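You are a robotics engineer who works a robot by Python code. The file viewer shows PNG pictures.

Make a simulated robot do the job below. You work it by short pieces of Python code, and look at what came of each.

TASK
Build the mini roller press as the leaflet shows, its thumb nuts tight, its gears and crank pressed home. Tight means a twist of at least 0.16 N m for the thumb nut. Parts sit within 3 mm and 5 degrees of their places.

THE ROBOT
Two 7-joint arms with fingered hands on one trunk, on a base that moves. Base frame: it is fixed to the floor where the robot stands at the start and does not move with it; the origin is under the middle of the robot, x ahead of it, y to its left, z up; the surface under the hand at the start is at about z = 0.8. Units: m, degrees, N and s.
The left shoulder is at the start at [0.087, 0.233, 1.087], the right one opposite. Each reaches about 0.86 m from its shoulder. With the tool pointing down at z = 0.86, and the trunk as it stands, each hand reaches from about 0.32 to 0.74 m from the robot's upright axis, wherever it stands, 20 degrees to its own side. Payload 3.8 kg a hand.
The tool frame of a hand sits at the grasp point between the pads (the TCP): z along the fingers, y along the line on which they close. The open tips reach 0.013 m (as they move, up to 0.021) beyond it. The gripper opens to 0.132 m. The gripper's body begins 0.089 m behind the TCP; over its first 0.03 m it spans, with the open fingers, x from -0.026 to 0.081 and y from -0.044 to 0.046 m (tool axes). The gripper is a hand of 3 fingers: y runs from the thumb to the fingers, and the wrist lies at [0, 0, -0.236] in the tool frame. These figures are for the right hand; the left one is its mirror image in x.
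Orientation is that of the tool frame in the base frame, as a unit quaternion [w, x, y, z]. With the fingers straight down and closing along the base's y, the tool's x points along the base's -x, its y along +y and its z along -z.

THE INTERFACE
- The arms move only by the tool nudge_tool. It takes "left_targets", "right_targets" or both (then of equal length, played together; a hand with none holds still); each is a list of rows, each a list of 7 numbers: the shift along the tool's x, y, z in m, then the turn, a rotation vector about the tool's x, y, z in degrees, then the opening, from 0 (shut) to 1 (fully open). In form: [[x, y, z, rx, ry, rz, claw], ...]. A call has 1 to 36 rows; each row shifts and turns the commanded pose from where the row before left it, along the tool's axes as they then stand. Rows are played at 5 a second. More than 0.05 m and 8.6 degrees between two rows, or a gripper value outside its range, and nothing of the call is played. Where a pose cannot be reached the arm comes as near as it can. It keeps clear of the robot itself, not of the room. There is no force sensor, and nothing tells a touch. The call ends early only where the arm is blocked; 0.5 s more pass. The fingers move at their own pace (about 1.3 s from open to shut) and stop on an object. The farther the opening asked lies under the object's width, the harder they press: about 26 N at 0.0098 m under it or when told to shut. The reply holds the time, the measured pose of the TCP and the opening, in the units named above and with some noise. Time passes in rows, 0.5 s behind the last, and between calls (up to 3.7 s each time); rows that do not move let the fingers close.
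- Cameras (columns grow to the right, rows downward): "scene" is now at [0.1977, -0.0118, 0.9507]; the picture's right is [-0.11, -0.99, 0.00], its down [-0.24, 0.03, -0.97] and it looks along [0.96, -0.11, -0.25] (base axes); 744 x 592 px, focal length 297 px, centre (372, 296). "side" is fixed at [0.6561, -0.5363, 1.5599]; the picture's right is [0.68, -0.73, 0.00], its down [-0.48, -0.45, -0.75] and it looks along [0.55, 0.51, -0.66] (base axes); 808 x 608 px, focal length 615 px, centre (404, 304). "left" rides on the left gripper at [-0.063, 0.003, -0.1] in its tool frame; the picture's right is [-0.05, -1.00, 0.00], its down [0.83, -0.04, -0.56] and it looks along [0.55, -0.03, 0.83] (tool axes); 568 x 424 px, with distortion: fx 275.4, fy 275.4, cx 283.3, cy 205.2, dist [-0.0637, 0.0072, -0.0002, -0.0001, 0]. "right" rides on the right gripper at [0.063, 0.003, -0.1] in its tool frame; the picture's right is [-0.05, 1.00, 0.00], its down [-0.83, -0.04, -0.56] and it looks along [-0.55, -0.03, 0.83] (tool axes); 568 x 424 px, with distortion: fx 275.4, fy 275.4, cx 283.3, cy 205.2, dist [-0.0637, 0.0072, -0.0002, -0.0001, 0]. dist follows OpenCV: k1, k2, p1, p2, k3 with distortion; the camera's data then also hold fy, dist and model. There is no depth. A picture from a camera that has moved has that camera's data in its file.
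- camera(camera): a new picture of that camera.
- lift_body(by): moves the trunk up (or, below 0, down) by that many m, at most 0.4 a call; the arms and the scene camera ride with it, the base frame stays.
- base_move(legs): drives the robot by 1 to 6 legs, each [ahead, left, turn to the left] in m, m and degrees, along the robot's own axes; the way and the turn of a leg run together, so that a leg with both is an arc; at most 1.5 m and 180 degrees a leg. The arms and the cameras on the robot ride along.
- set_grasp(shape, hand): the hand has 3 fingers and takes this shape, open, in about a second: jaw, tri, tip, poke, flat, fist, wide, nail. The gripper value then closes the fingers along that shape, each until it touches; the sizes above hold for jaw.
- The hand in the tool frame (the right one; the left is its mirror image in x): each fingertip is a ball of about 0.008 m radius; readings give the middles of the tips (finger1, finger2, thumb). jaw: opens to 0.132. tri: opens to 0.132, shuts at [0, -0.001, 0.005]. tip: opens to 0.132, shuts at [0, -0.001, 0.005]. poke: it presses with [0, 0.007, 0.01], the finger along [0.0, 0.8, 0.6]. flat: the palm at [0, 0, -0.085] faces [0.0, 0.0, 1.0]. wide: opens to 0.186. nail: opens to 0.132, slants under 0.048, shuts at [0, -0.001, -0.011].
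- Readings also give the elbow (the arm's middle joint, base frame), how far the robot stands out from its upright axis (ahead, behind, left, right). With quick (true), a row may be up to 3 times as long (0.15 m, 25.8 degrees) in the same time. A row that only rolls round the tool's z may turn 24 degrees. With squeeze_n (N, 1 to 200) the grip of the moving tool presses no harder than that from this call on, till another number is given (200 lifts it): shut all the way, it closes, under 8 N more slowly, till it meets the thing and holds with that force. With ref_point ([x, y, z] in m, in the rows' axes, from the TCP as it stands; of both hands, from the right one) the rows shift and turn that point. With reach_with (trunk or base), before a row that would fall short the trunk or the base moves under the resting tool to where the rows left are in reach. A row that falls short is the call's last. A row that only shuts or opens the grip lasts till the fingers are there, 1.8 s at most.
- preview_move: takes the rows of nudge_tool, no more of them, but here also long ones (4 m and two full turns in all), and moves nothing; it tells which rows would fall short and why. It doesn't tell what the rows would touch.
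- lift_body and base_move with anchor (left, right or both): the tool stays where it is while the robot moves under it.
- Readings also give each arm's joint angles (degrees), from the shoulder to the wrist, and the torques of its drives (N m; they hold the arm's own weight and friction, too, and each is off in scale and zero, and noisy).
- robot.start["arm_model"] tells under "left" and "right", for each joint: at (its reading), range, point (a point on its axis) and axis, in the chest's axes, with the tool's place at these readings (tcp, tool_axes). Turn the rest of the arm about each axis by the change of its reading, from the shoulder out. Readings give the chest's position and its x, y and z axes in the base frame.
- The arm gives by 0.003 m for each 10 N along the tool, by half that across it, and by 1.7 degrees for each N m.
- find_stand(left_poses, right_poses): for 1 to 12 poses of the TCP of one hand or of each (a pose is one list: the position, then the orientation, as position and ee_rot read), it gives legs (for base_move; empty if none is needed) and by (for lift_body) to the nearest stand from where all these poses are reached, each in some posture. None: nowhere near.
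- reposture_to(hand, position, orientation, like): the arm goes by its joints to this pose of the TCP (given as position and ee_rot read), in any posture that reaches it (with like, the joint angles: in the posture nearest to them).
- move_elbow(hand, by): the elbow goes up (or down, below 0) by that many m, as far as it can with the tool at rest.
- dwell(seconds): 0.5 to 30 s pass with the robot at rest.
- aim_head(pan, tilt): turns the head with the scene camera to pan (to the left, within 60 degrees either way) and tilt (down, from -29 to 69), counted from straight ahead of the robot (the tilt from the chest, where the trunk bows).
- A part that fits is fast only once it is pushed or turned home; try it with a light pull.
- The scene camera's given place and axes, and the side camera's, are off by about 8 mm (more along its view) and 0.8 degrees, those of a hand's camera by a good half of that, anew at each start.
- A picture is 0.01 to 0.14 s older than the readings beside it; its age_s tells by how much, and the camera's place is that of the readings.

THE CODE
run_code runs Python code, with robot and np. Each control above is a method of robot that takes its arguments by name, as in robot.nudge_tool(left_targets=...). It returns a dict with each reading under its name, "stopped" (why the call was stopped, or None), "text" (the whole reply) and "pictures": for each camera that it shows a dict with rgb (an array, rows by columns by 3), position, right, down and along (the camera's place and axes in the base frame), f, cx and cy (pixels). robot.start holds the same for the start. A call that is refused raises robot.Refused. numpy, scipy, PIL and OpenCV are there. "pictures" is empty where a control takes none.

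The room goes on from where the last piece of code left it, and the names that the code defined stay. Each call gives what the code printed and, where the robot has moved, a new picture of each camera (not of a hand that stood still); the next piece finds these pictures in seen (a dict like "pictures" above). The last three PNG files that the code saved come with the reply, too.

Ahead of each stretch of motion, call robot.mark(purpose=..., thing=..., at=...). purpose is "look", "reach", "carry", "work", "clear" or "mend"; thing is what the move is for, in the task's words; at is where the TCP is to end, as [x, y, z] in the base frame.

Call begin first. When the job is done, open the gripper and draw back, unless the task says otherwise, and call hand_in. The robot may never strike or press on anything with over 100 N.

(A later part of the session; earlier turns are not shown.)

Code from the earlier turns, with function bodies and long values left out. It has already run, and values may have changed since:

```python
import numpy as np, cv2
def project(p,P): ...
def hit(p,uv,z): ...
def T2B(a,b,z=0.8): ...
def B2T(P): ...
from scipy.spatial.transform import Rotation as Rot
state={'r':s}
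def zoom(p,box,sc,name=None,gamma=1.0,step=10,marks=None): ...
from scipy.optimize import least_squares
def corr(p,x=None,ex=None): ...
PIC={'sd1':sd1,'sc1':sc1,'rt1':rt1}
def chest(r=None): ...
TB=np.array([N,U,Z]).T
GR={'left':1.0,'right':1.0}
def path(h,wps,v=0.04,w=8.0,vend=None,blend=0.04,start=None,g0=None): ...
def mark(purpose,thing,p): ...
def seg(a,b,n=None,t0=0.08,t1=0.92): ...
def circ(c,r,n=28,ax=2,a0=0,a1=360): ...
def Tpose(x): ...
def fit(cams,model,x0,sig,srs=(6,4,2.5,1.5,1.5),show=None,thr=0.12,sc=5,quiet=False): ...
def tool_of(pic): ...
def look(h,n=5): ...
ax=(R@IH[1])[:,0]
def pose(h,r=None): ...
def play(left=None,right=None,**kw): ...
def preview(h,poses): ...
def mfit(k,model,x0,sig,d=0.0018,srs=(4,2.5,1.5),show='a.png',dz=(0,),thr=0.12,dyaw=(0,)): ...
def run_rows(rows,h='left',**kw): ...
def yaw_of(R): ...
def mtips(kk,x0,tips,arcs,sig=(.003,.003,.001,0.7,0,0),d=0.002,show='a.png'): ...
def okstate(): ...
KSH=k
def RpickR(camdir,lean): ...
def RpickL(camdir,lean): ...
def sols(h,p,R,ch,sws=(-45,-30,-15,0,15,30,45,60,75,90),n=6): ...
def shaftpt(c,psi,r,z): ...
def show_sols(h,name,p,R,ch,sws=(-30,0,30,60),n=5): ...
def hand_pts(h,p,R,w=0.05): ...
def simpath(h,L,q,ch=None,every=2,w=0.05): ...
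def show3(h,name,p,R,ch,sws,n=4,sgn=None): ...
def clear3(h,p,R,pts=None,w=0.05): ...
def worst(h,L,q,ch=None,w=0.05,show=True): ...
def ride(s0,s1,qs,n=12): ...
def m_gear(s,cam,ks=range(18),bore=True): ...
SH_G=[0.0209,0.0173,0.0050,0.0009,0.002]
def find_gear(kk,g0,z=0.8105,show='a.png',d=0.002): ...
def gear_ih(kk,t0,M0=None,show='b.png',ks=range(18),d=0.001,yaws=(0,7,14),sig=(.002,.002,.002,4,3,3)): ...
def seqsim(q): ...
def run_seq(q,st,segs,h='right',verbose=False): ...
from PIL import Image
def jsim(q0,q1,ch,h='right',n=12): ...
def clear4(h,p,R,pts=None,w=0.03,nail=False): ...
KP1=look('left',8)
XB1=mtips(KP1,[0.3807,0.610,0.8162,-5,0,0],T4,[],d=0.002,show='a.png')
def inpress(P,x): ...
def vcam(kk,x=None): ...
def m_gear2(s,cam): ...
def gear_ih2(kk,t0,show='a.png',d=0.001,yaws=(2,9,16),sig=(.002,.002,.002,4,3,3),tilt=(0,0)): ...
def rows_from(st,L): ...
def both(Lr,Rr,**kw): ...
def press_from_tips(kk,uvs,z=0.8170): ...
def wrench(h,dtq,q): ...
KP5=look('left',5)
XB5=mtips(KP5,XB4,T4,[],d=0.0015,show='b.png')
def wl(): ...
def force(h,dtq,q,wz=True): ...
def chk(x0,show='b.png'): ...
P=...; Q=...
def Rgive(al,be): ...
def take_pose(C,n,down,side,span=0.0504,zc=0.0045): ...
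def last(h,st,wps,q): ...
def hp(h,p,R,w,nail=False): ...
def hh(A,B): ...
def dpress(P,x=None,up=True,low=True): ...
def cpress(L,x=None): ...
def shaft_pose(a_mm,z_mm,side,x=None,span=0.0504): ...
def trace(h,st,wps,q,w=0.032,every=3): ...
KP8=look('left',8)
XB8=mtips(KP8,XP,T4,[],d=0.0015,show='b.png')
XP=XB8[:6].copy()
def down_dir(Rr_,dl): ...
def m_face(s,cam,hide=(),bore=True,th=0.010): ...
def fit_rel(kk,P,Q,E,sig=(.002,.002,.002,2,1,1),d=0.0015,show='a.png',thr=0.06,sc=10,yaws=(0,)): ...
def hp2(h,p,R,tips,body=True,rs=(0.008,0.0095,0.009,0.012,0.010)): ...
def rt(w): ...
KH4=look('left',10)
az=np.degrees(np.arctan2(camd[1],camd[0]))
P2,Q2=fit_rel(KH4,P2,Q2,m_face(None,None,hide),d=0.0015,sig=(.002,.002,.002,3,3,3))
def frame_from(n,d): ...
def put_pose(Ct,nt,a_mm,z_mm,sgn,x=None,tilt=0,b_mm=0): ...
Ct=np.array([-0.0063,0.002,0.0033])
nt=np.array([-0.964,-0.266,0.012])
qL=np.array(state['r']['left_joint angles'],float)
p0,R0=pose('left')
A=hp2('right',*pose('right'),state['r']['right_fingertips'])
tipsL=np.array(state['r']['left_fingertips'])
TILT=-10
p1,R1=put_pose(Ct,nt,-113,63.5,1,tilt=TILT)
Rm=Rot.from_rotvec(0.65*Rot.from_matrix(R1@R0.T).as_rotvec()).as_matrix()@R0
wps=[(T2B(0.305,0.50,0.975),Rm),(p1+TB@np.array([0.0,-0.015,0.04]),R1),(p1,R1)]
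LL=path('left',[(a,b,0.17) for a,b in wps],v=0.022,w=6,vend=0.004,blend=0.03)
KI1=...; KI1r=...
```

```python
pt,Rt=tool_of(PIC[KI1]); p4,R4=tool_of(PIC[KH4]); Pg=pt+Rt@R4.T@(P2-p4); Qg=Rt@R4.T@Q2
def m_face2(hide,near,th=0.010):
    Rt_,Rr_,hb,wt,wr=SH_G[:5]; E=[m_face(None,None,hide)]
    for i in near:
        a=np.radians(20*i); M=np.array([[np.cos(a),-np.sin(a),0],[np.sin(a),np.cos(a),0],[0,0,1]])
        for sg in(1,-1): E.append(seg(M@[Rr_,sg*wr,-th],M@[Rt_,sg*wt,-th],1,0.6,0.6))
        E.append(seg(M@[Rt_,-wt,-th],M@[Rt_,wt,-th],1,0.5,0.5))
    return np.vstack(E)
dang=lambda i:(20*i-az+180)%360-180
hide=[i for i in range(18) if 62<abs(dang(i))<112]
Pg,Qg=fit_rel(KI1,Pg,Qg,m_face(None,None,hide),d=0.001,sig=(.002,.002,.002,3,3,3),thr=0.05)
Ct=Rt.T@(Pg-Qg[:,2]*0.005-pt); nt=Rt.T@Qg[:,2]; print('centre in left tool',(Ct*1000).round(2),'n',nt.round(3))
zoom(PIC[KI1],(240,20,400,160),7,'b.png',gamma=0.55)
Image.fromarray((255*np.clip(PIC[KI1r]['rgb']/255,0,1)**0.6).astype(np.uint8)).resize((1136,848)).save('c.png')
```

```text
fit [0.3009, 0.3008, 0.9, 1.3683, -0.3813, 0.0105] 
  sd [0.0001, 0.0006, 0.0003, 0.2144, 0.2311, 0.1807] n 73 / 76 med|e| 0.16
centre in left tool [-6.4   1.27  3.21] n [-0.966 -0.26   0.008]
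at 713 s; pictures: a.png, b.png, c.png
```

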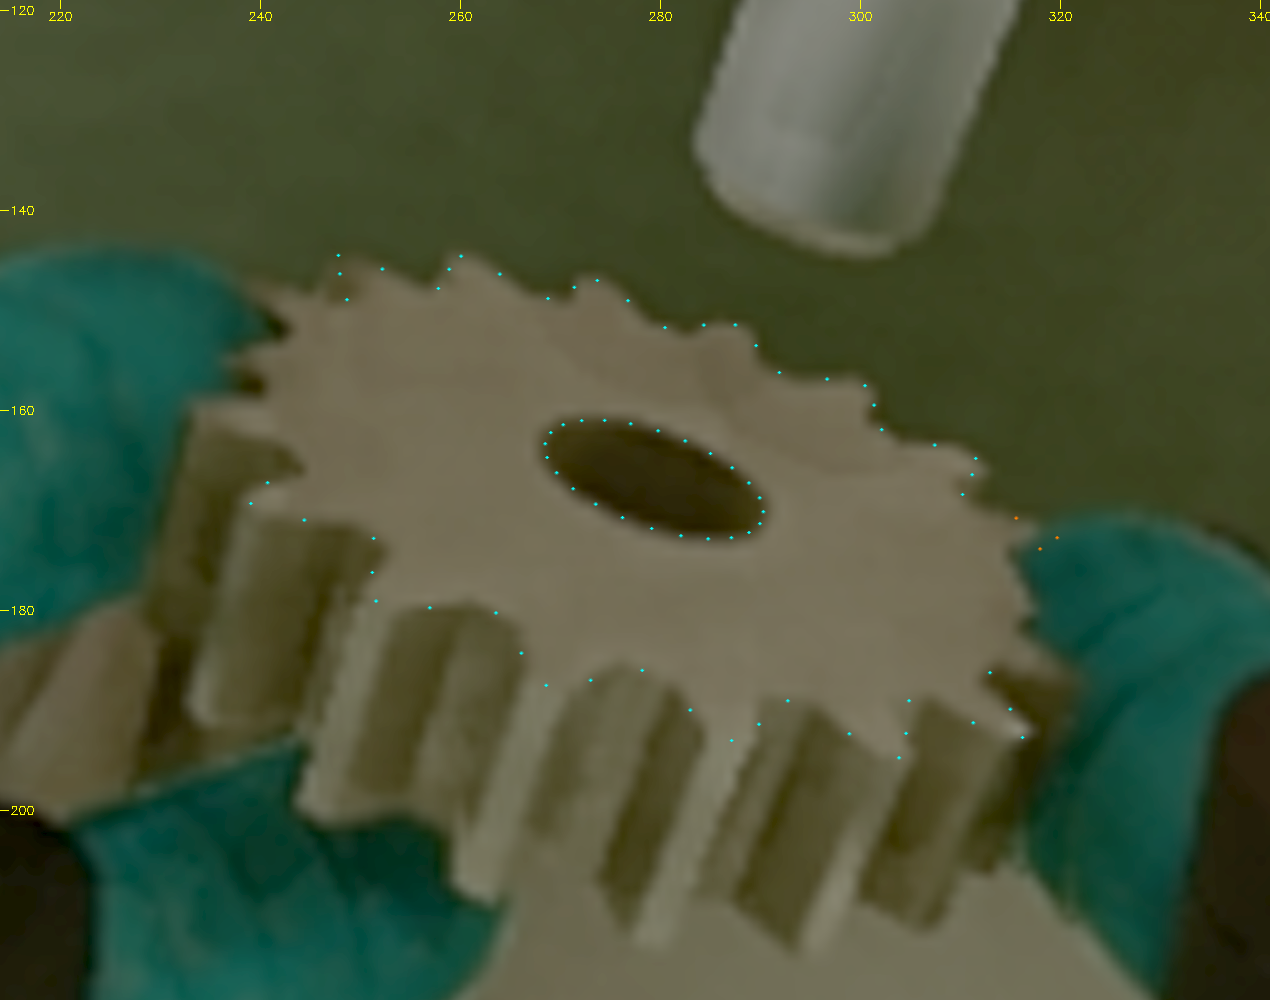

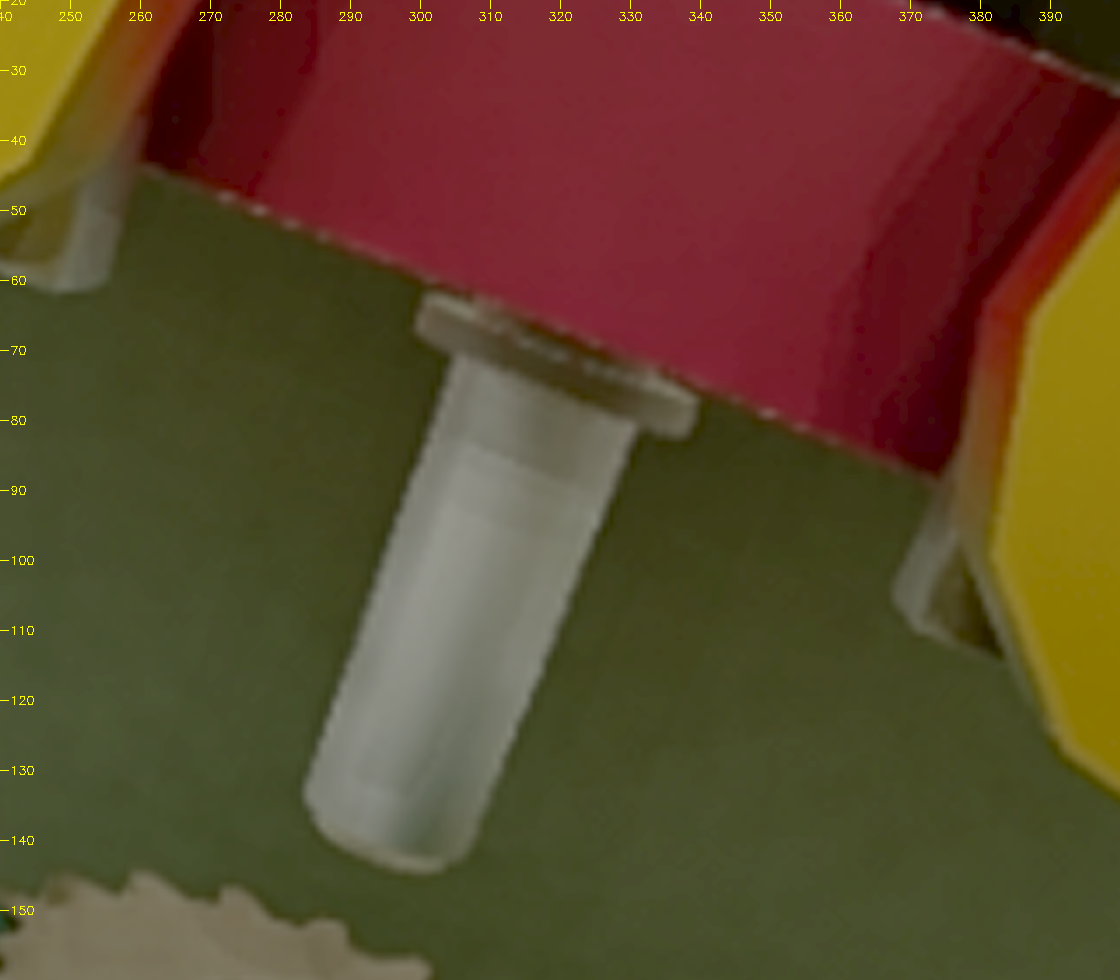

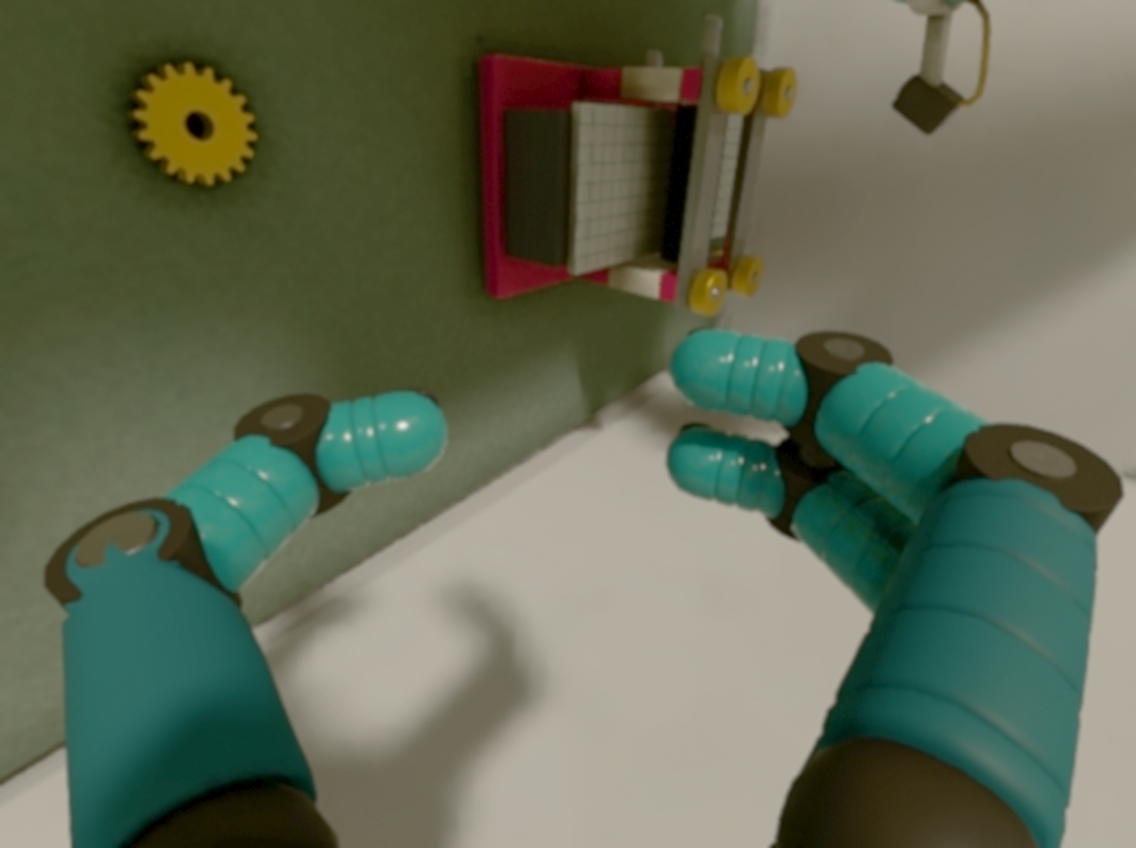

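```python
def cyl_sil(cam,b,z,r_,a0,a1,n=10):
    d=np.array([cam[1]-b,cam[2]-z]); D=np.linalg.norm(d); u=d/D; v=np.array([-u[1],u[0]]); E=[]
    for sg in(1,-1):
        o=u*r_*r_/D+sg*v*r_*np.sqrt(1-(r_/D)**2); E.append(seg([a0,b+o[0],z+o[1]],[a1,b+o[0],z+o[1]],n,0,1))
    return np.vstack(E)
def nut_tops(cam,which,r_=0.0029,z=0.1044): return np.vstack([circ((sa*0.056,sb*0.029,z),r_,16) for sa,sb in which])
zoom(PIC[KI1r],(230,0,410,170),6,'a.png',gamma=0.55,marks=[project(corr(PIC[KI1r]),Tpose(XP)[0]+Tpose(XP)[1]@np.array(v)/1000) for v in [(56,29,104.4),(56,-29,104.4),(-56,29,104.4),(-56,-29,104.4),(-93,0,63.5),(-79,0,26),(-66.3,-109,0),(66.3,-109,0),(-66.3,-109,-15.7),(66.3,-109,-15.7)]])
zoom(PIC[KI1r],(310,0,410,65),12,'b.png',gamma=0.6)
print(KSH); Image.fromarray((255*np.clip(PIC[KSH]['rgb']/255,0,1)**0.6).astype(np.uint8)).resize((1136,848)).save('c.png')
```

```text
lt202
at 713 s; pictures: a.png, b.png, c.png
```

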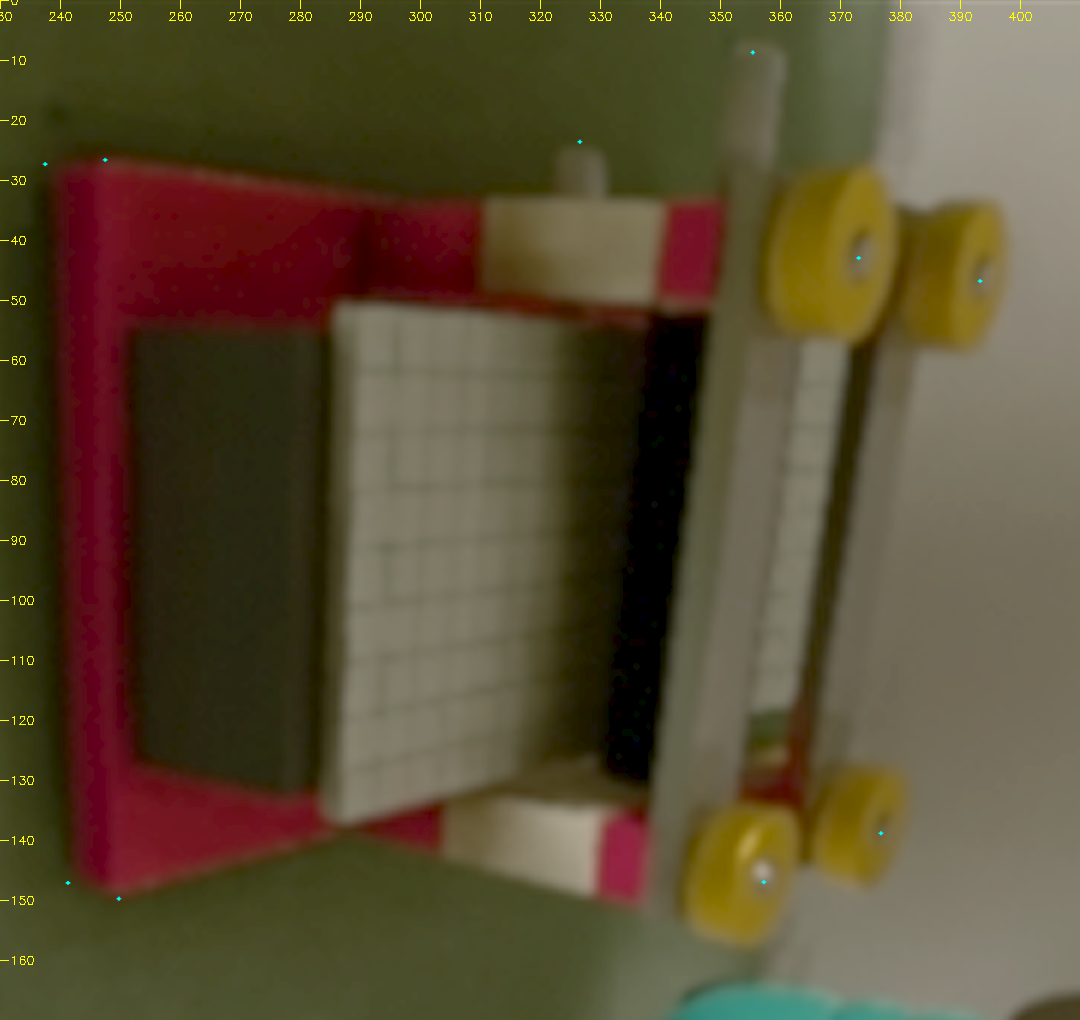

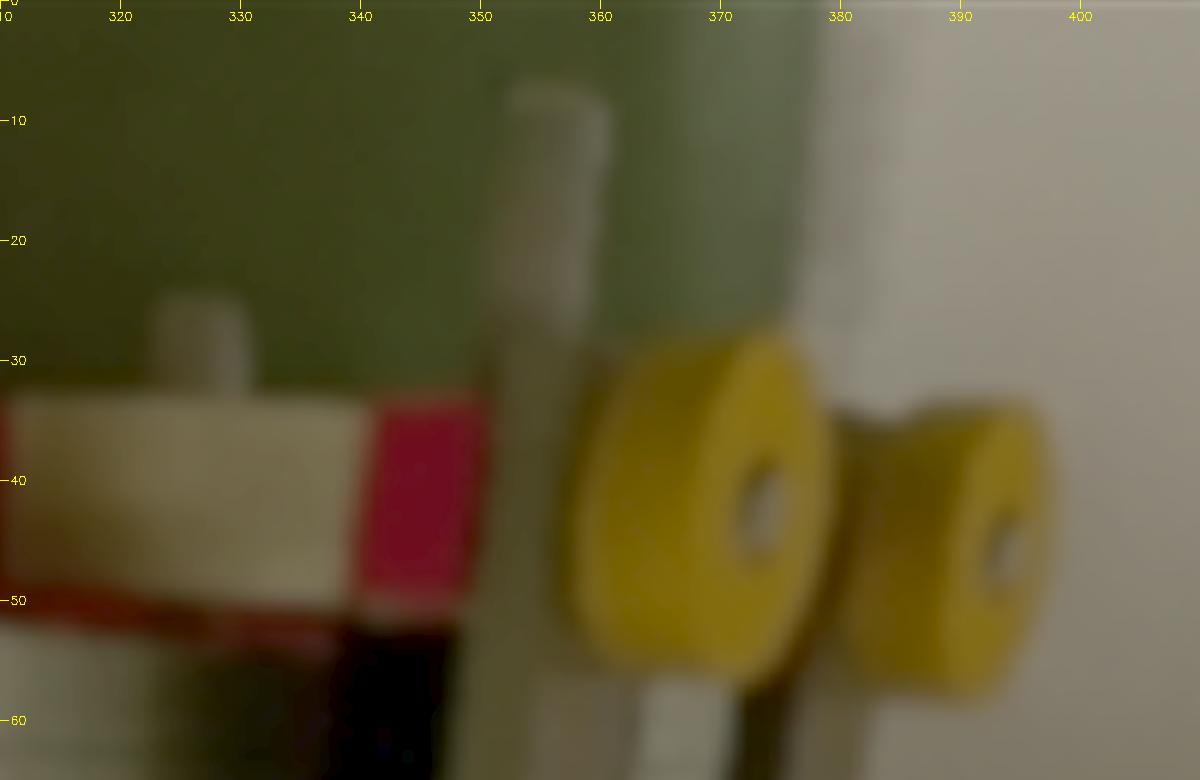

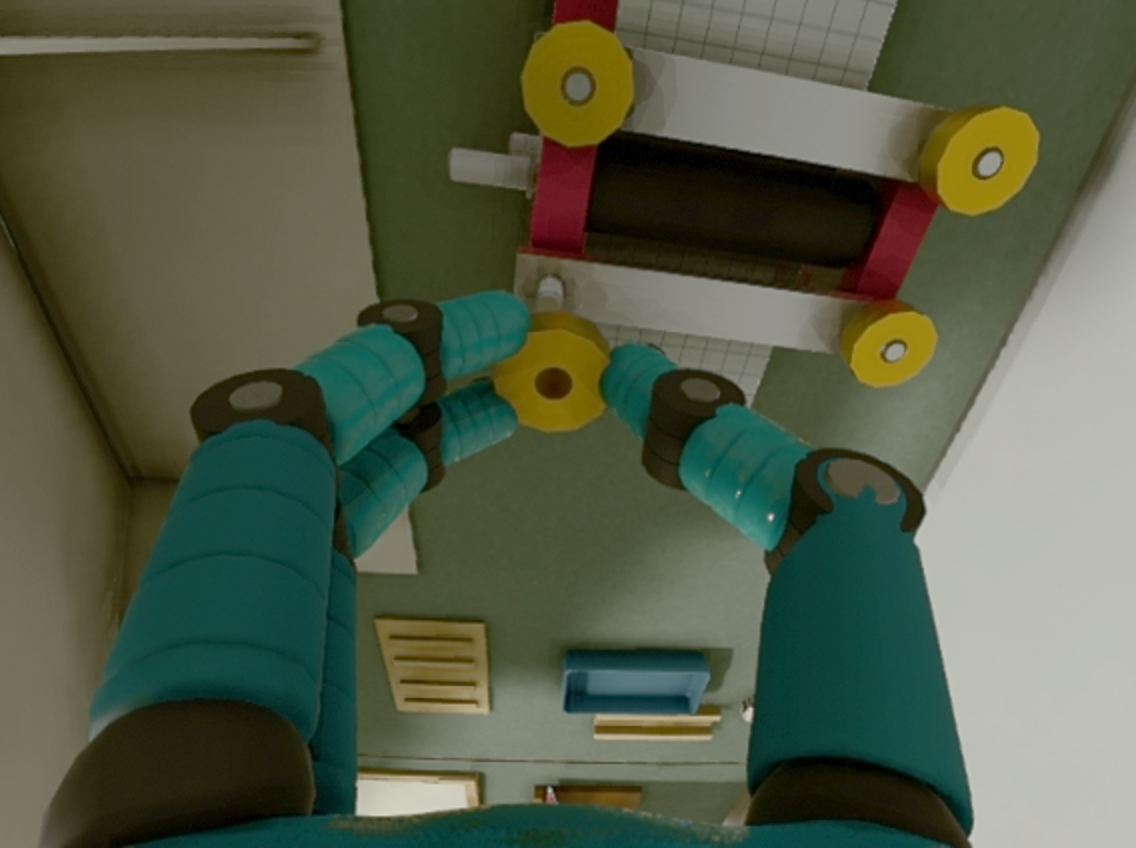

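```python
zoom(PIC[KI1],(130,0,290,75),8,'b.png',gamma=0.6,marks=[project(corr(PIC[KI1]),Tpose(XP)[0]+Tpose(XP)[1]@np.array(v)/1000) for v in [(-56,29,104.4),(-65,0,81.5),(-68,19,88.7)]])
zoom(PIC[KI1],(370,0,568,160),6,'c.png',gamma=0.6,marks=[project(corr(PIC[KI1]),Tpose(XP)[0]+Tpose(XP)[1]@np.array(v)/1000) for v in [(-56,-29,104.4),(-66.3,-109,0),(-44,-95,46.9),(-68,-19,88.7)]])
def m_near(s,cam):
    # s: bore radius at the nut top, nut radius, phases of the two nuts, cap face a
    E=[circ((-0.056,-0.029,0.1044),0.0029,20),circ((-0.056,0.029,0.1044),0.0029,7,2,150,230),circ((-0.056,-0.029,0.1036),s[0],20),circ((-0.056,0.029,0.1036),s[0],8,2,130,240)]
    return np.vstack(E)
XI1=mfit(KI1,m_near,list(XP)+[0.0041],[.002,.002,.002,0.15,0.15,0.15,0.0003],d=0.001,dz=(-0.001,0,0.001),srs=(3,2,1.5),show='a.png',thr=0.07)
```

```text
fit [0.3783, 0.6044, 0.8166, -2.2214, 0.0068, -1.6213, 0.0043] 
  sd [0.0003, 0.0002, 0.0002, 0.0405, 0.1474, 0.1511, 0.0] n 51 / 55 med|e| 0.15
at 713 s; pictures: b.png, c.png, a.png
```

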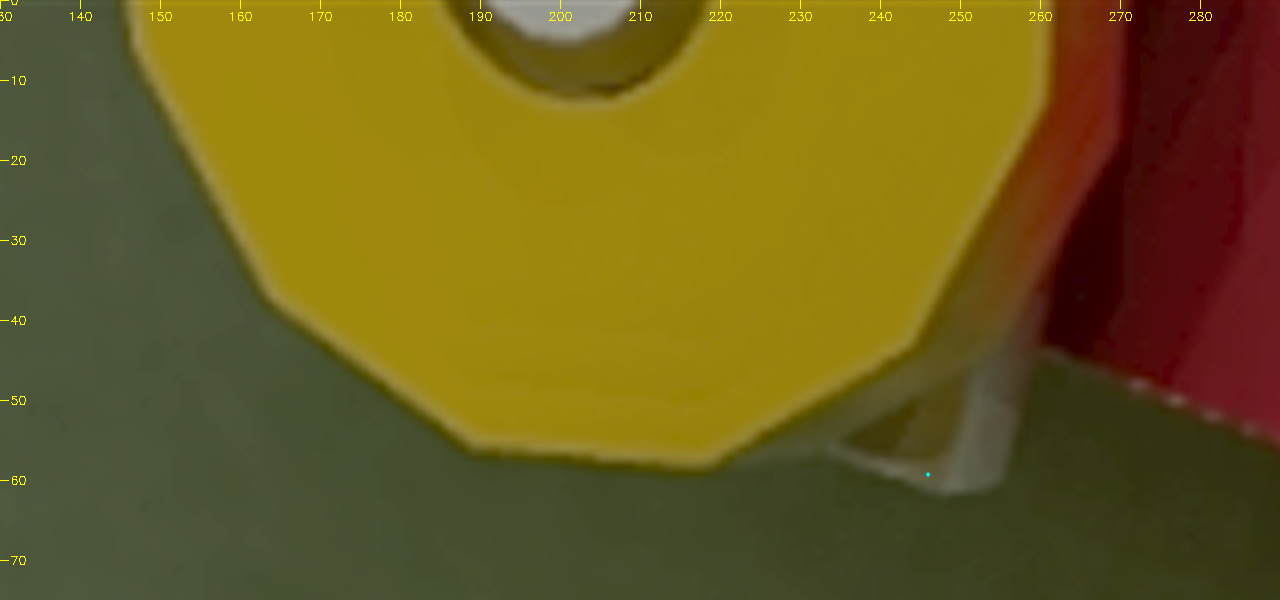

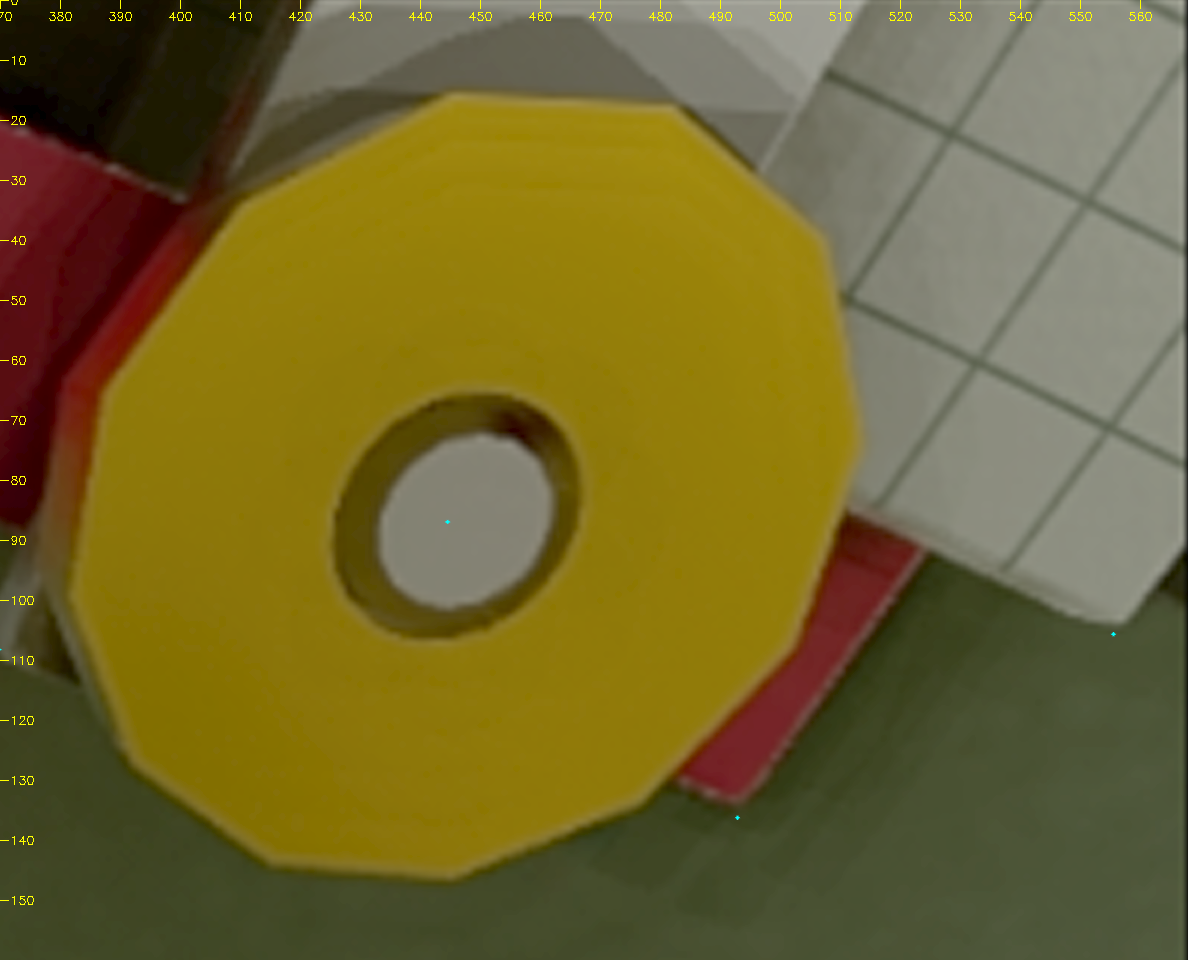

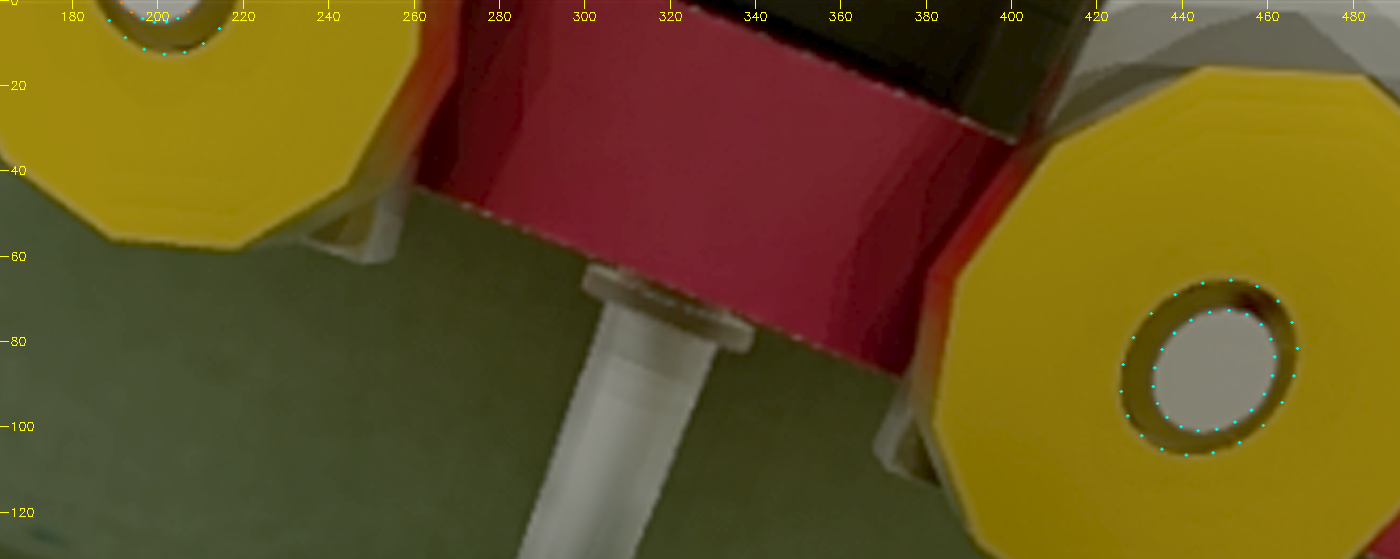

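```python
def m_near2(s,cam): return np.vstack([circ((-0.056,-0.029,0.1044),0.0029,20),circ((-0.056,0.029,0.1044),0.0029,7,2,150,230)])
XI1=mfit(KI1,m_near2,list(XP),[.002,.002,.002,0.3,0,0],d=0.001,dz=(-0.001,0,0.001),srs=(3,2,1.5),show=None,thr=0.07)
c=corr(PIC[KI1]); print('plate corner',inpress(hit(c,(493,134),XI1[2]),XI1))
def pcam(kk,x):
    # camera expressed as if the press stood at the reference pose XP
    c=corr(PIC[kk]); P,Q=Tpose(x); P0,Q0=Tpose(XP); A=Q0@Q.T; cv=dict(c); cv['position']=P0+A@(c['position']-P)
    for n in('right','down','along'): cv[n]=A@np.asarray(c[n])
    return cv
XSH=mtips(KSH,[0.3807,0.6119,0.8162,-5,0,0],[((1,-1),180),((1,1),180),((-1,1),180)],[],d=0.002,show=None)
def m_ush(s,cam):
    b,z,r_,ae=s[:4]; E=[]
    lo=-0.072 if cam[0]<-0.02 else -0.086
    E.append(cyl_sil(cam,b,z,r_,ae+0.002,lo,10 if cam[0]<-0.02 else 5))
    az_=np.degrees(np.arctan2(cam[2]-z,cam[1]-b)); E.append(circ((ae,b,z),r_-0.0003,5,0,az_-35,az_+35) if cam[0]>ae else circ((ae,b,z),r_-0.0003,5,0,az_+145,az_+215))
    return np.vstack(E)
views=[(KI1,XI1),(KSH,XSH),(KP1,XB1),(KP8,XB8),(KP5,XB5)]
cams=[pcam(k,x) for k,x in views]
for sel in ([0,1],[0,2,3],[0,1,2,3]):
    xs=fit([cams[i] for i in sel],m_ush,list(XP)+[0,0.0638,0.0049,-0.0935],[0]*6+[.001,.002,.0003,.002],srs=(3,2,1.5,1.2),show='a.png',thr=0.06,sc=6)
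```

```text
fit [0.3785, 0.6077, 0.8192, -2.4693, 0.0, 0.0] 
  sd [0.0001, 0.0003, 0.0004, 0.296, 0.0, 0.0] n 20 / 27 med|e| 0.07
plate corner [ -65.2 -107.1    0. ]
fit [0.38, 0.6096, 0.8163, -5.0764, 0.0, 0.0, 0.0] 
  sd [0.0001, 0.0001, 0.0001, 0.0439, 0.0, 0.0, 0.0] n 60 / 60 med|e| 0.21
fit [0.3783, 0.6073, 0.8165, -2.4618, 0.0, 0.0, 0.0002, 0.0703, 0.005, -0.0918] 
  sd [0.0, 0.0, 0.0, 0.0, 0.0, 0.0, 0.0001, 0.0003, 0.0, 0.0001] n 47 / 50 med|e| 0.22
fit [0.3783, 0.6073, 0.8165, -2.4618, 0.0, 0.0, -0.0003, 0.065, 0.0047, -0.0916] 
  sd [0.0, 0.0, 0.0, 0.0, 0.0, 0.0, 0.0001, 0.0004, 0.0001, 0.0002] n 46 / 55 med|e| 0.30
fit [0.3783, 0.6073, 0.8165, -2.4618, 0.0, 0.0, -0.0009, 0.0642, 0.0051, -0.0921] 
  sd [0.0, 0.0, 0.0, 0.0, 0.0, 0.0, 0.0001, 0.0003, 0.0001, 0.0002] n 63 / 80 med|e| 0.24
at 713 s; pictures: a.png
```

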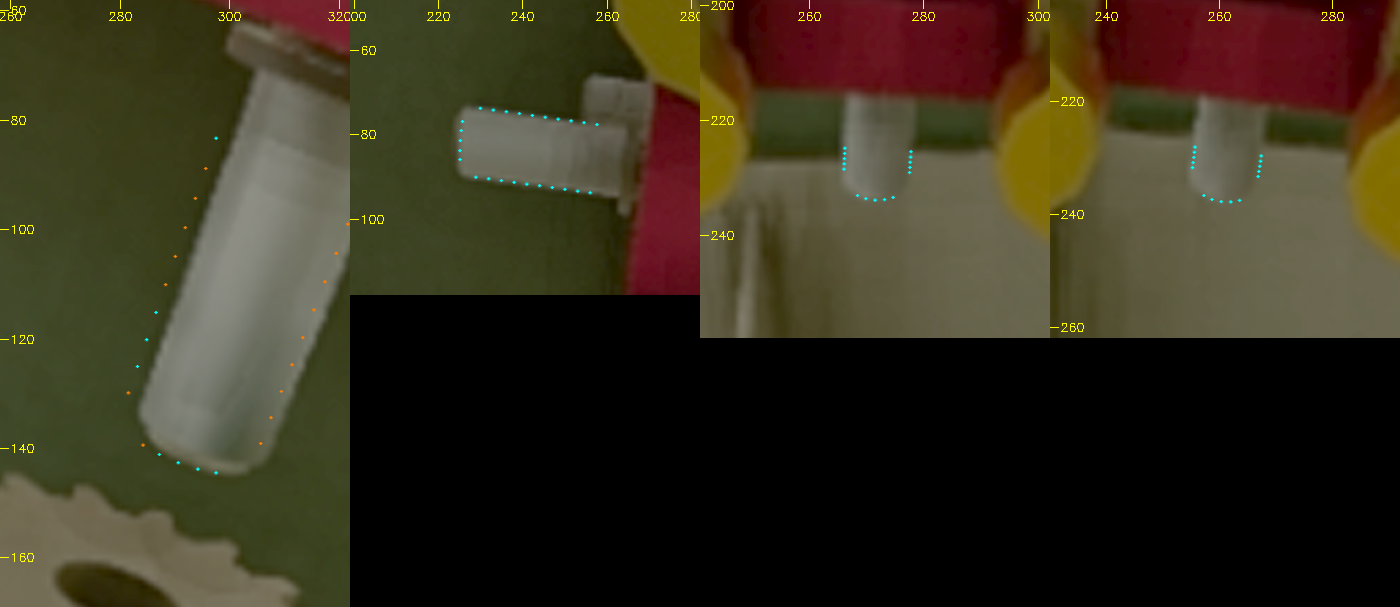

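```python
c=corr(PIC[KI1])
def circ_res(c,P,Q,cen,r_,uvs):
    out=[]
    for uv in uvs:
        X=Q.T@(hit(c,uv,(P+Q@np.array(cen))[2])-P); out.append((np.hypot(X[0]-cen[0],X[1]-cen[1])-r_)*1000)
    return out
def res(x):
    P,Q=Tpose(np.r_[x,0,0]); 
    return np.r_[(project(c,P+Q@np.array([-0.056,-0.029,0.1044]))-[447.4,86.7])/5,circ_res(c,P,Q,(-0.056,0.029,0.1044),0.0029,[(191,0),(195,3.6),(200,5.2),(205,4.0),(209.5,0)]),(x[3]-XP[3])*0.3]
so=least_squares(res,XP[:4],x_scale=[.001,.001,.001,1]); print(so.x.round(5),so.fun.round(2)); XI1=np.r_[so.x,0,0]
print('plate corner',inpress(hit(c,(493,134),XI1[2]),XI1),'cam in press',inpress(c['position'],XI1))
cams=[pcam(k,x) for k,x in [(KI1,XI1),(KSH,XSH),(KP1,XB1),(KP8,XB8)]]
for sel in ([0,1],[0,2,3],[0,1,2,3]):
    xs=fit([cams[i] for i in sel],m_ush,list(XP)+[0,0.0642,0.0049,-0.0925],[0]*6+[.001,.002,.0003,.002],srs=(4,3,2,1.5,1.2),show='a.png',thr=0.06,sc=6)
xs0=fit([cams[0]],m_ush,list(XP)+[0,0.0642,0.0049,-0.0925],[0]*6+[.001,0,.0003,.002],srs=(4,3,2,1.5,1.2),thr=0.06)
print('gear face centre in press',inpress(Pg,XI1),'axis',(Tpose(XI1)[1].T@Qg[:,2]).round(3))
```

```text
[ 0.37843  0.60706  0.81651 -2.17915] [-0.01  0.02 -0.    0.01  0.02 -0.01  0.    0.08]
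plate corner [ -65.8 -107.7    0. ] cam in press [-57.9  -2.8 173.1]
fit [0.3783, 0.6073, 0.8165, -2.4618, 0.0, 0.0, -0.0008, 0.0653, 0.005, -0.0923] 
  sd [0.0, 0.0, 0.0, 0.0, 0.0, 0.0, 0.0, 0.0003, 0.0, 0.0001] n 50 / 50 med|e| 0.10
fit [0.3783, 0.6073, 0.8165, -2.4618, 0.0, 0.0, -0.0007, 0.0629, 0.0051, -0.0931] 
  sd [0.0, 0.0, 0.0, 0.0, 0.0, 0.0, 0.0, 0.0004, 0.0, 0.0002] n 55 / 55 med|e| 0.08
fit [0.3783, 0.6073, 0.8165, -2.4618, 0.0, 0.0, -0.0008, 0.0647, 0.005, -0.0925] 
  sd [0.0, 0.0, 0.0, 0.0, 0.0, 0.0, 0.0, 0.0003, 0.0, 0.0001] n 80 / 80 med|e| 0.17
fit [0.3783, 0.6073, 0.8165, -2.4618, 0.0, 0.0, -0.0008, 0.0642, 0.0051, -0.0927] 
  sd [0.0, 0.0, 0.0, 0.0, 0.0, 0.0, 0.0, 0.0, 0.0, 0.0001] n 25 / 25 med|e| 0.06
gear face centre in press [-107.1    1.3   62.6] axis [ 1.    -0.001  0.003]
at 713 s; pictures: a.png
```

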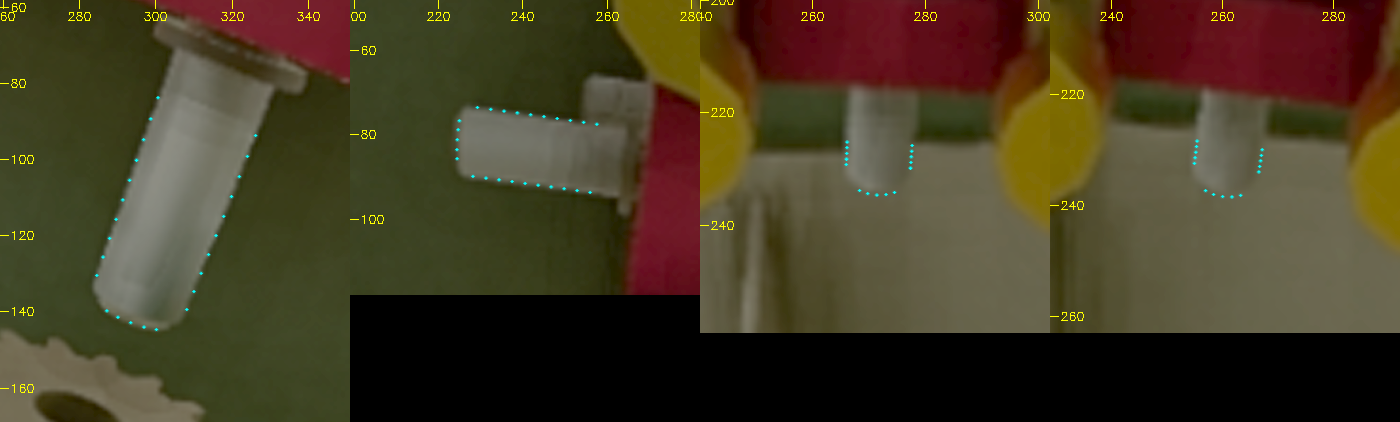

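```python
from scipy.ndimage import map_coordinates
def prof(c,P,Q,a_,b_,zs):
    im=np.asarray(c['rgb'],float); out=[]
    for a1 in a_:
        uv=project(c,P+np.c_[np.full(len(zs),a1),np.full(len(zs),b_),zs]@Q.T)
        out.append(np.stack([map_coordinates(im[...,k],[uv[:,1],uv[:,0]],order=1) for k in range(3)],1))
    return np.mean(out,0)
KI1r=look('right',24); c=corr(PIC[KI1r])
zoom(PIC[KI1r],(335,120,395,165),14,'b.png',gamma=0.7); zoom(PIC[KI1r],(350,20,410,65),14,'c.png',gamma=0.7)
# post tips by blue-minus-red centroid
im=np.asarray(c['rgb'],float); obs=[]
for (sa,sb),u in zip([(-1,-1),(-1,1),(1,-1),(1,1)],[(373.6,42.2),(393.9,45.5),(357.2,145.3),(377,137.5)]):
    x0,y0=int(round(u[0])),int(round(u[1])); ys,xs_=np.mgrid[y0-6:y0+7,x0-4:x0+5]; w=im[ys,xs_,2]-0.25*im[ys,xs_,0]; w=np.clip(w-0.45*w.max(),0,None)*(((xs_-u[0])/3.2)**2+((ys-u[1])/5.5)**2<1)
    obs.append(((w*xs_).sum()/w.sum(),(w*ys).sum()/w.sum())); print(np.round(obs[-1],2),project(c,Tpose(XP)[0]+Tpose(XP)[1]@np.array([sa*0.056,sb*0.029,0.1044])).round(2))
M=np.array([[sa*0.056,sb*0.029,0.1044] for sa,sb in [(-1,-1),(-1,1),(1,-1),(1,1)]])
def res(x):
    P,Q=Tpose(np.r_[x,XP[3],0,0]); return np.r_[((project(c,P+M@Q.T)-np.array(obs))*np.array([1,1,.4,.2])[:,None]).ravel()/0.2,(x-XP[:3])/0.0015]
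so=least_squares(res,XP[:3],x_scale=.001); XR1=np.r_[so.x,XP[3],0,0]; print(XR1.round(4),so.fun.round(1))
import matplotlib; matplotlib.use('Agg'); import matplotlib.pyplot as plt
P,Q=Tpose(XR1); fig,ax=plt.subplots(1,2,figsize=(12,5))
for a_,zs,aa in ((ax[0],np.linspace(0.050,0.078,57),np.linspace(-0.089,-0.076,12)),(ax[1],np.linspace(0.012,0.040,57),np.linspace(-0.075,-0.071,6))):
    pr_=prof(c,P,Q,aa,-0.0008 if a_ is ax[0] else 0,zs)
    for k,cn in enumerate('rgb'): a_.plot(zs*1000,pr_[:,k],cn)
    a_.plot(zs*1000,(pr_[:,0]/pr_[:,1]-0.8)*200,'k'); a_.grid()
plt.savefig('a.png')
```

```text
[373.87  42.78] [373.03  42.92]
code367:14: RuntimeWarning: invalid value encountered in scalar divide
  obs.append(((w*xs_).sum()/w.sum(),(w*ys).sum()/w.sum())); print(np.round(obs[-1],2),project(c,Tpose(XP)[0]+Tpose(XP)[1]@np.array([sa*0.056,sb*0.029,0.1044])).round(2))
[nan nan] [393.27  46.76]
[357.12 145.35] [357.23 146.93]
[nan nan] [376.75 138.79]
Traceback (most recent call last):
  File "code367", line 18, in <module>
    so=least_squares(res,XP[:3],x_scale=.001); XR1=np.r_[so.x,XP[3],0,0]; print(XR1.round(4),so.fun.round(1))
ValueError: Residuals are not finite in the initial point.
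at 713 s; pictures: b.png, c.png
```

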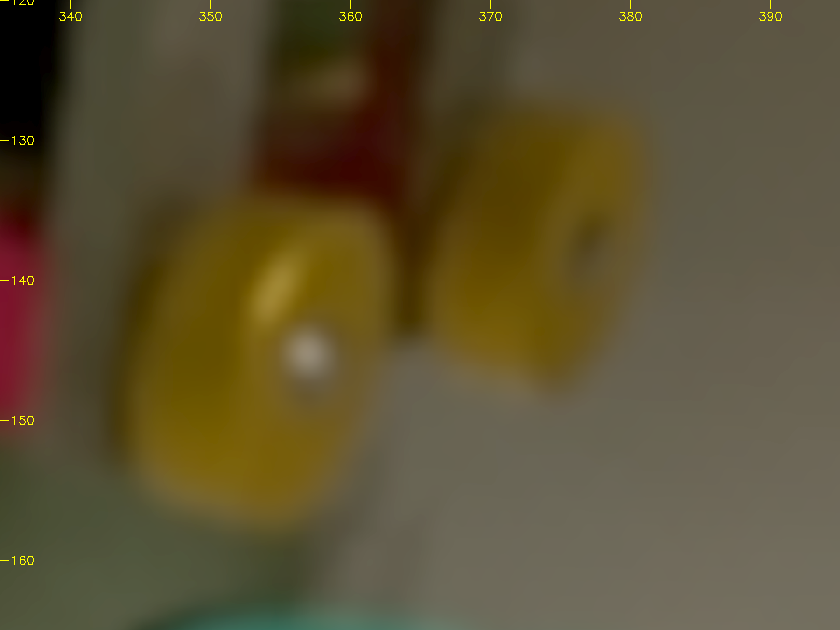

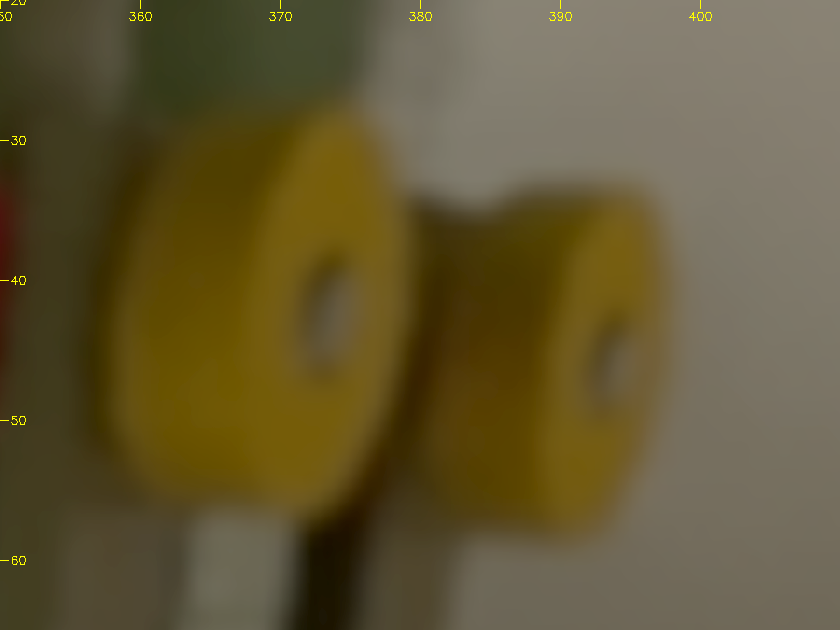

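```python
obs=[(373.8,42.6),(394.1,45.9),(357.2,145.6),(377.2,138.0)]
so=least_squares(res,XP[:3],x_scale=.001); XR1=np.r_[so.x,XP[3],0,0]; print(XR1.round(4),so.fun.round(1))
try:
    import matplotlib; matplotlib.use('Agg'); import matplotlib.pyplot as plt; HAVE=True
except Exception as e: HAVE=False; print(e)
P,Q=Tpose(XR1)
for zs,aa,b_ in ((np.arange(0.054,0.0755,0.001),np.linspace(-0.089,-0.076,12),-0.0008),(np.arange(0.016,0.0375,0.001),np.linspace(-0.075,-0.071,6),0)):
    pr_=prof(c,P,Q,aa,b_,zs)
    for z_,v in zip(zs,pr_): print('%.0f'%(z_*1000),v.round(0),'%.1f'%(v[0]-0.8*v[1]))
```

```text
[ 0.3777  0.6085  0.8167 -2.4618  0.      0.    ] [ 0.1 -1.7 -0.8  1.5  1.5  1.3  0.2  0.2 -0.4  0.8  0.2]
No module named 'matplotlib'
54 [25. 29.  8.] 2.3
55 [26. 29.  8.] 2.5
56 [26. 29.  9.] 3.1
57 [28. 30.  9.] 4.0
58 [30. 30. 11.] 5.5
59 [33. 32. 12.] 7.1
60 [35. 33. 14.] 8.5
61 [37. 35. 16.] 9.6
62 [40. 36. 18.] 10.4
63 [41. 38. 20.] 11.0
64 [43. 39. 21.] 11.5
65 [44. 41. 23.] 11.7
66 [46. 43. 26.] 12.3
67 [49. 45. 28.] 12.6
68 [51. 48. 31.] 12.5
69 [49. 47. 30.] 11.4
70 [43. 42. 24.] 8.9
71 [35. 36. 17.] 6.1
72 [30. 32. 12.] 3.9
73 [29. 32. 12.] 3.2
74 [29. 33. 12.] 3.0
75 [30. 34. 13.] 3.1
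16 [16. 15.  1.] 3.7
17 [17. 15.  1.] 4.4
18 [18. 17.  2.] 5.1
19 [21. 19.  3.] 6.1
20 [25. 21.  5.] 7.7
21 [28. 24.  7.] 8.9
22 [31. 27.  9.] 10.0
23 [33. 28. 11.] 10.8
24 [35. 29. 12.] 11.2
25 [36. 31. 14.] 11.5
26 [38. 32. 16.] 11.8
27 [40. 35. 18.] 12.1
28 [42. 38. 21.] 12.2
29 [44. 39. 23.] 12.1
30 [42. 38. 22.] 11.2
31 [37. 35. 18.] 9.5
32 [29. 28. 12.] 6.9
33 [24. 23.  7.] 5.1
34 [20. 21.  4.] 3.7
35 [19. 21.  3.] 2.8
36 [19. 21.  3.] 2.4
37 [19. 21.  3.] 2.2
at 713 s; pictures: none, as the robot has not moved
```

```python
USH=np.array([-92.7,-0.8,64.2])
def pmove(d_mm,n=None,g=None,x=None,h='left',Rt_=None,step=3.0,**kw):
    """shift by d_mm in the press's axes"""
    Q=Tpose(XP if x is None else x)[1]; R=Rt if Rt_ is None else Rt_; d=R.T@Q@np.array(d_mm,float)/1000; n=n or max(1,int(np.ceil(np.linalg.norm(d_mm)/step)))
    return [list(map(float,d/n))+[0,0,0,GR[h] if g is None else g]]*n
rows=pmove([6,-2.1,1.6],2)+pmove([5.3,0,0],3)
r=run_rows(rows,'left')
def meas_white(show='a.png'):
    global Pg,Qg,pt,Rt,Ct,nt,XI,KI
    KI=look('left',14); p_,R_=pt,Rt; pt,Rt=tool_of(PIC[KI]); Pg=pt+Rt@R_.T@(Pg-p_); Qg=Rt@R_.T@Qg
    XI=mfit(KI,lambda s,c:nut_tops(c,[(-1,1),(-1,-1)]),list(XP),[.002,.002,.002,0.3,0,0],d=0.0007,dz=(0,),srs=(5,3,2,1.5),show=None,thr=0.07)
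    return KI
KI2=meas_white(); KI2r=look('right',16)
Pg,Qg=fit_rel(KI2,Pg,Qg,m_face(None,None,[i for i in range(18) if 62<abs(dang(i))<112 or abs(dang(i))>158],bore=True),d=0.0005,sig=(.001,.001,.001,2,2,2),thr=0.05)
Ct=Rt.T@(Pg-Qg[:,2]*0.005-pt); nt=Rt.T@Qg[:,2]; print('centre in left tool',(Ct*1000).round(2),'n',nt.round(3))
print('gear face centre in press',inpress(Pg,XI),'axis',(Tpose(XI)[1].T@Qg[:,2]).round(3))
zoom(PIC[KI2r],(310,0,410,45),12,'b.png',gamma=0.6)
```

```text
stopped None
left t=714.1 TCP [0.2692 0.6061 0.8842] yaw 13.1 tilt 10.0 w 0.0249 q [114.5, 46.5, -123.1, 97.9, -77.6, 55.7, -26.8] sw 44 {'leaf': (0.036, 'hand'), 'back': (0.235, 'cam'), 'far': (0.068, 'elbow')}
   tips [[-0.0114, 0.0239, 0.0064], [0.0116, 0.0141, 0.0038], [-0.0004, -0.0224, 0.0041]] tq [14.16, 3.03, 4.75, -2.41, -0.16, 0.0, 0.06]
fit [0.3789, 0.6083, 0.8172, -2.4254, 0.0, 0.0] 
  sd [0.0, 0.0001, 0.0001, 0.0909, 0.0, 0.0] n 32 / 32 med|e| 0.46
fit [0.3, 0.3001, 0.8999, 0.0984, -0.0784, -0.2269] 
  sd [0.0001, 0.0005, 0.0002, 0.2941, 0.2519, 0.2169] n 63 / 68 med|e| 0.23
centre in left tool [-6.29  1.28  3.24] n [-0.966 -0.259  0.012]
gear face centre in press [-96.   -0.9  64.2] axis [1.    0.004 0.001]
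at 714 s; pictures: scene, left, side, a.png, b.png
```

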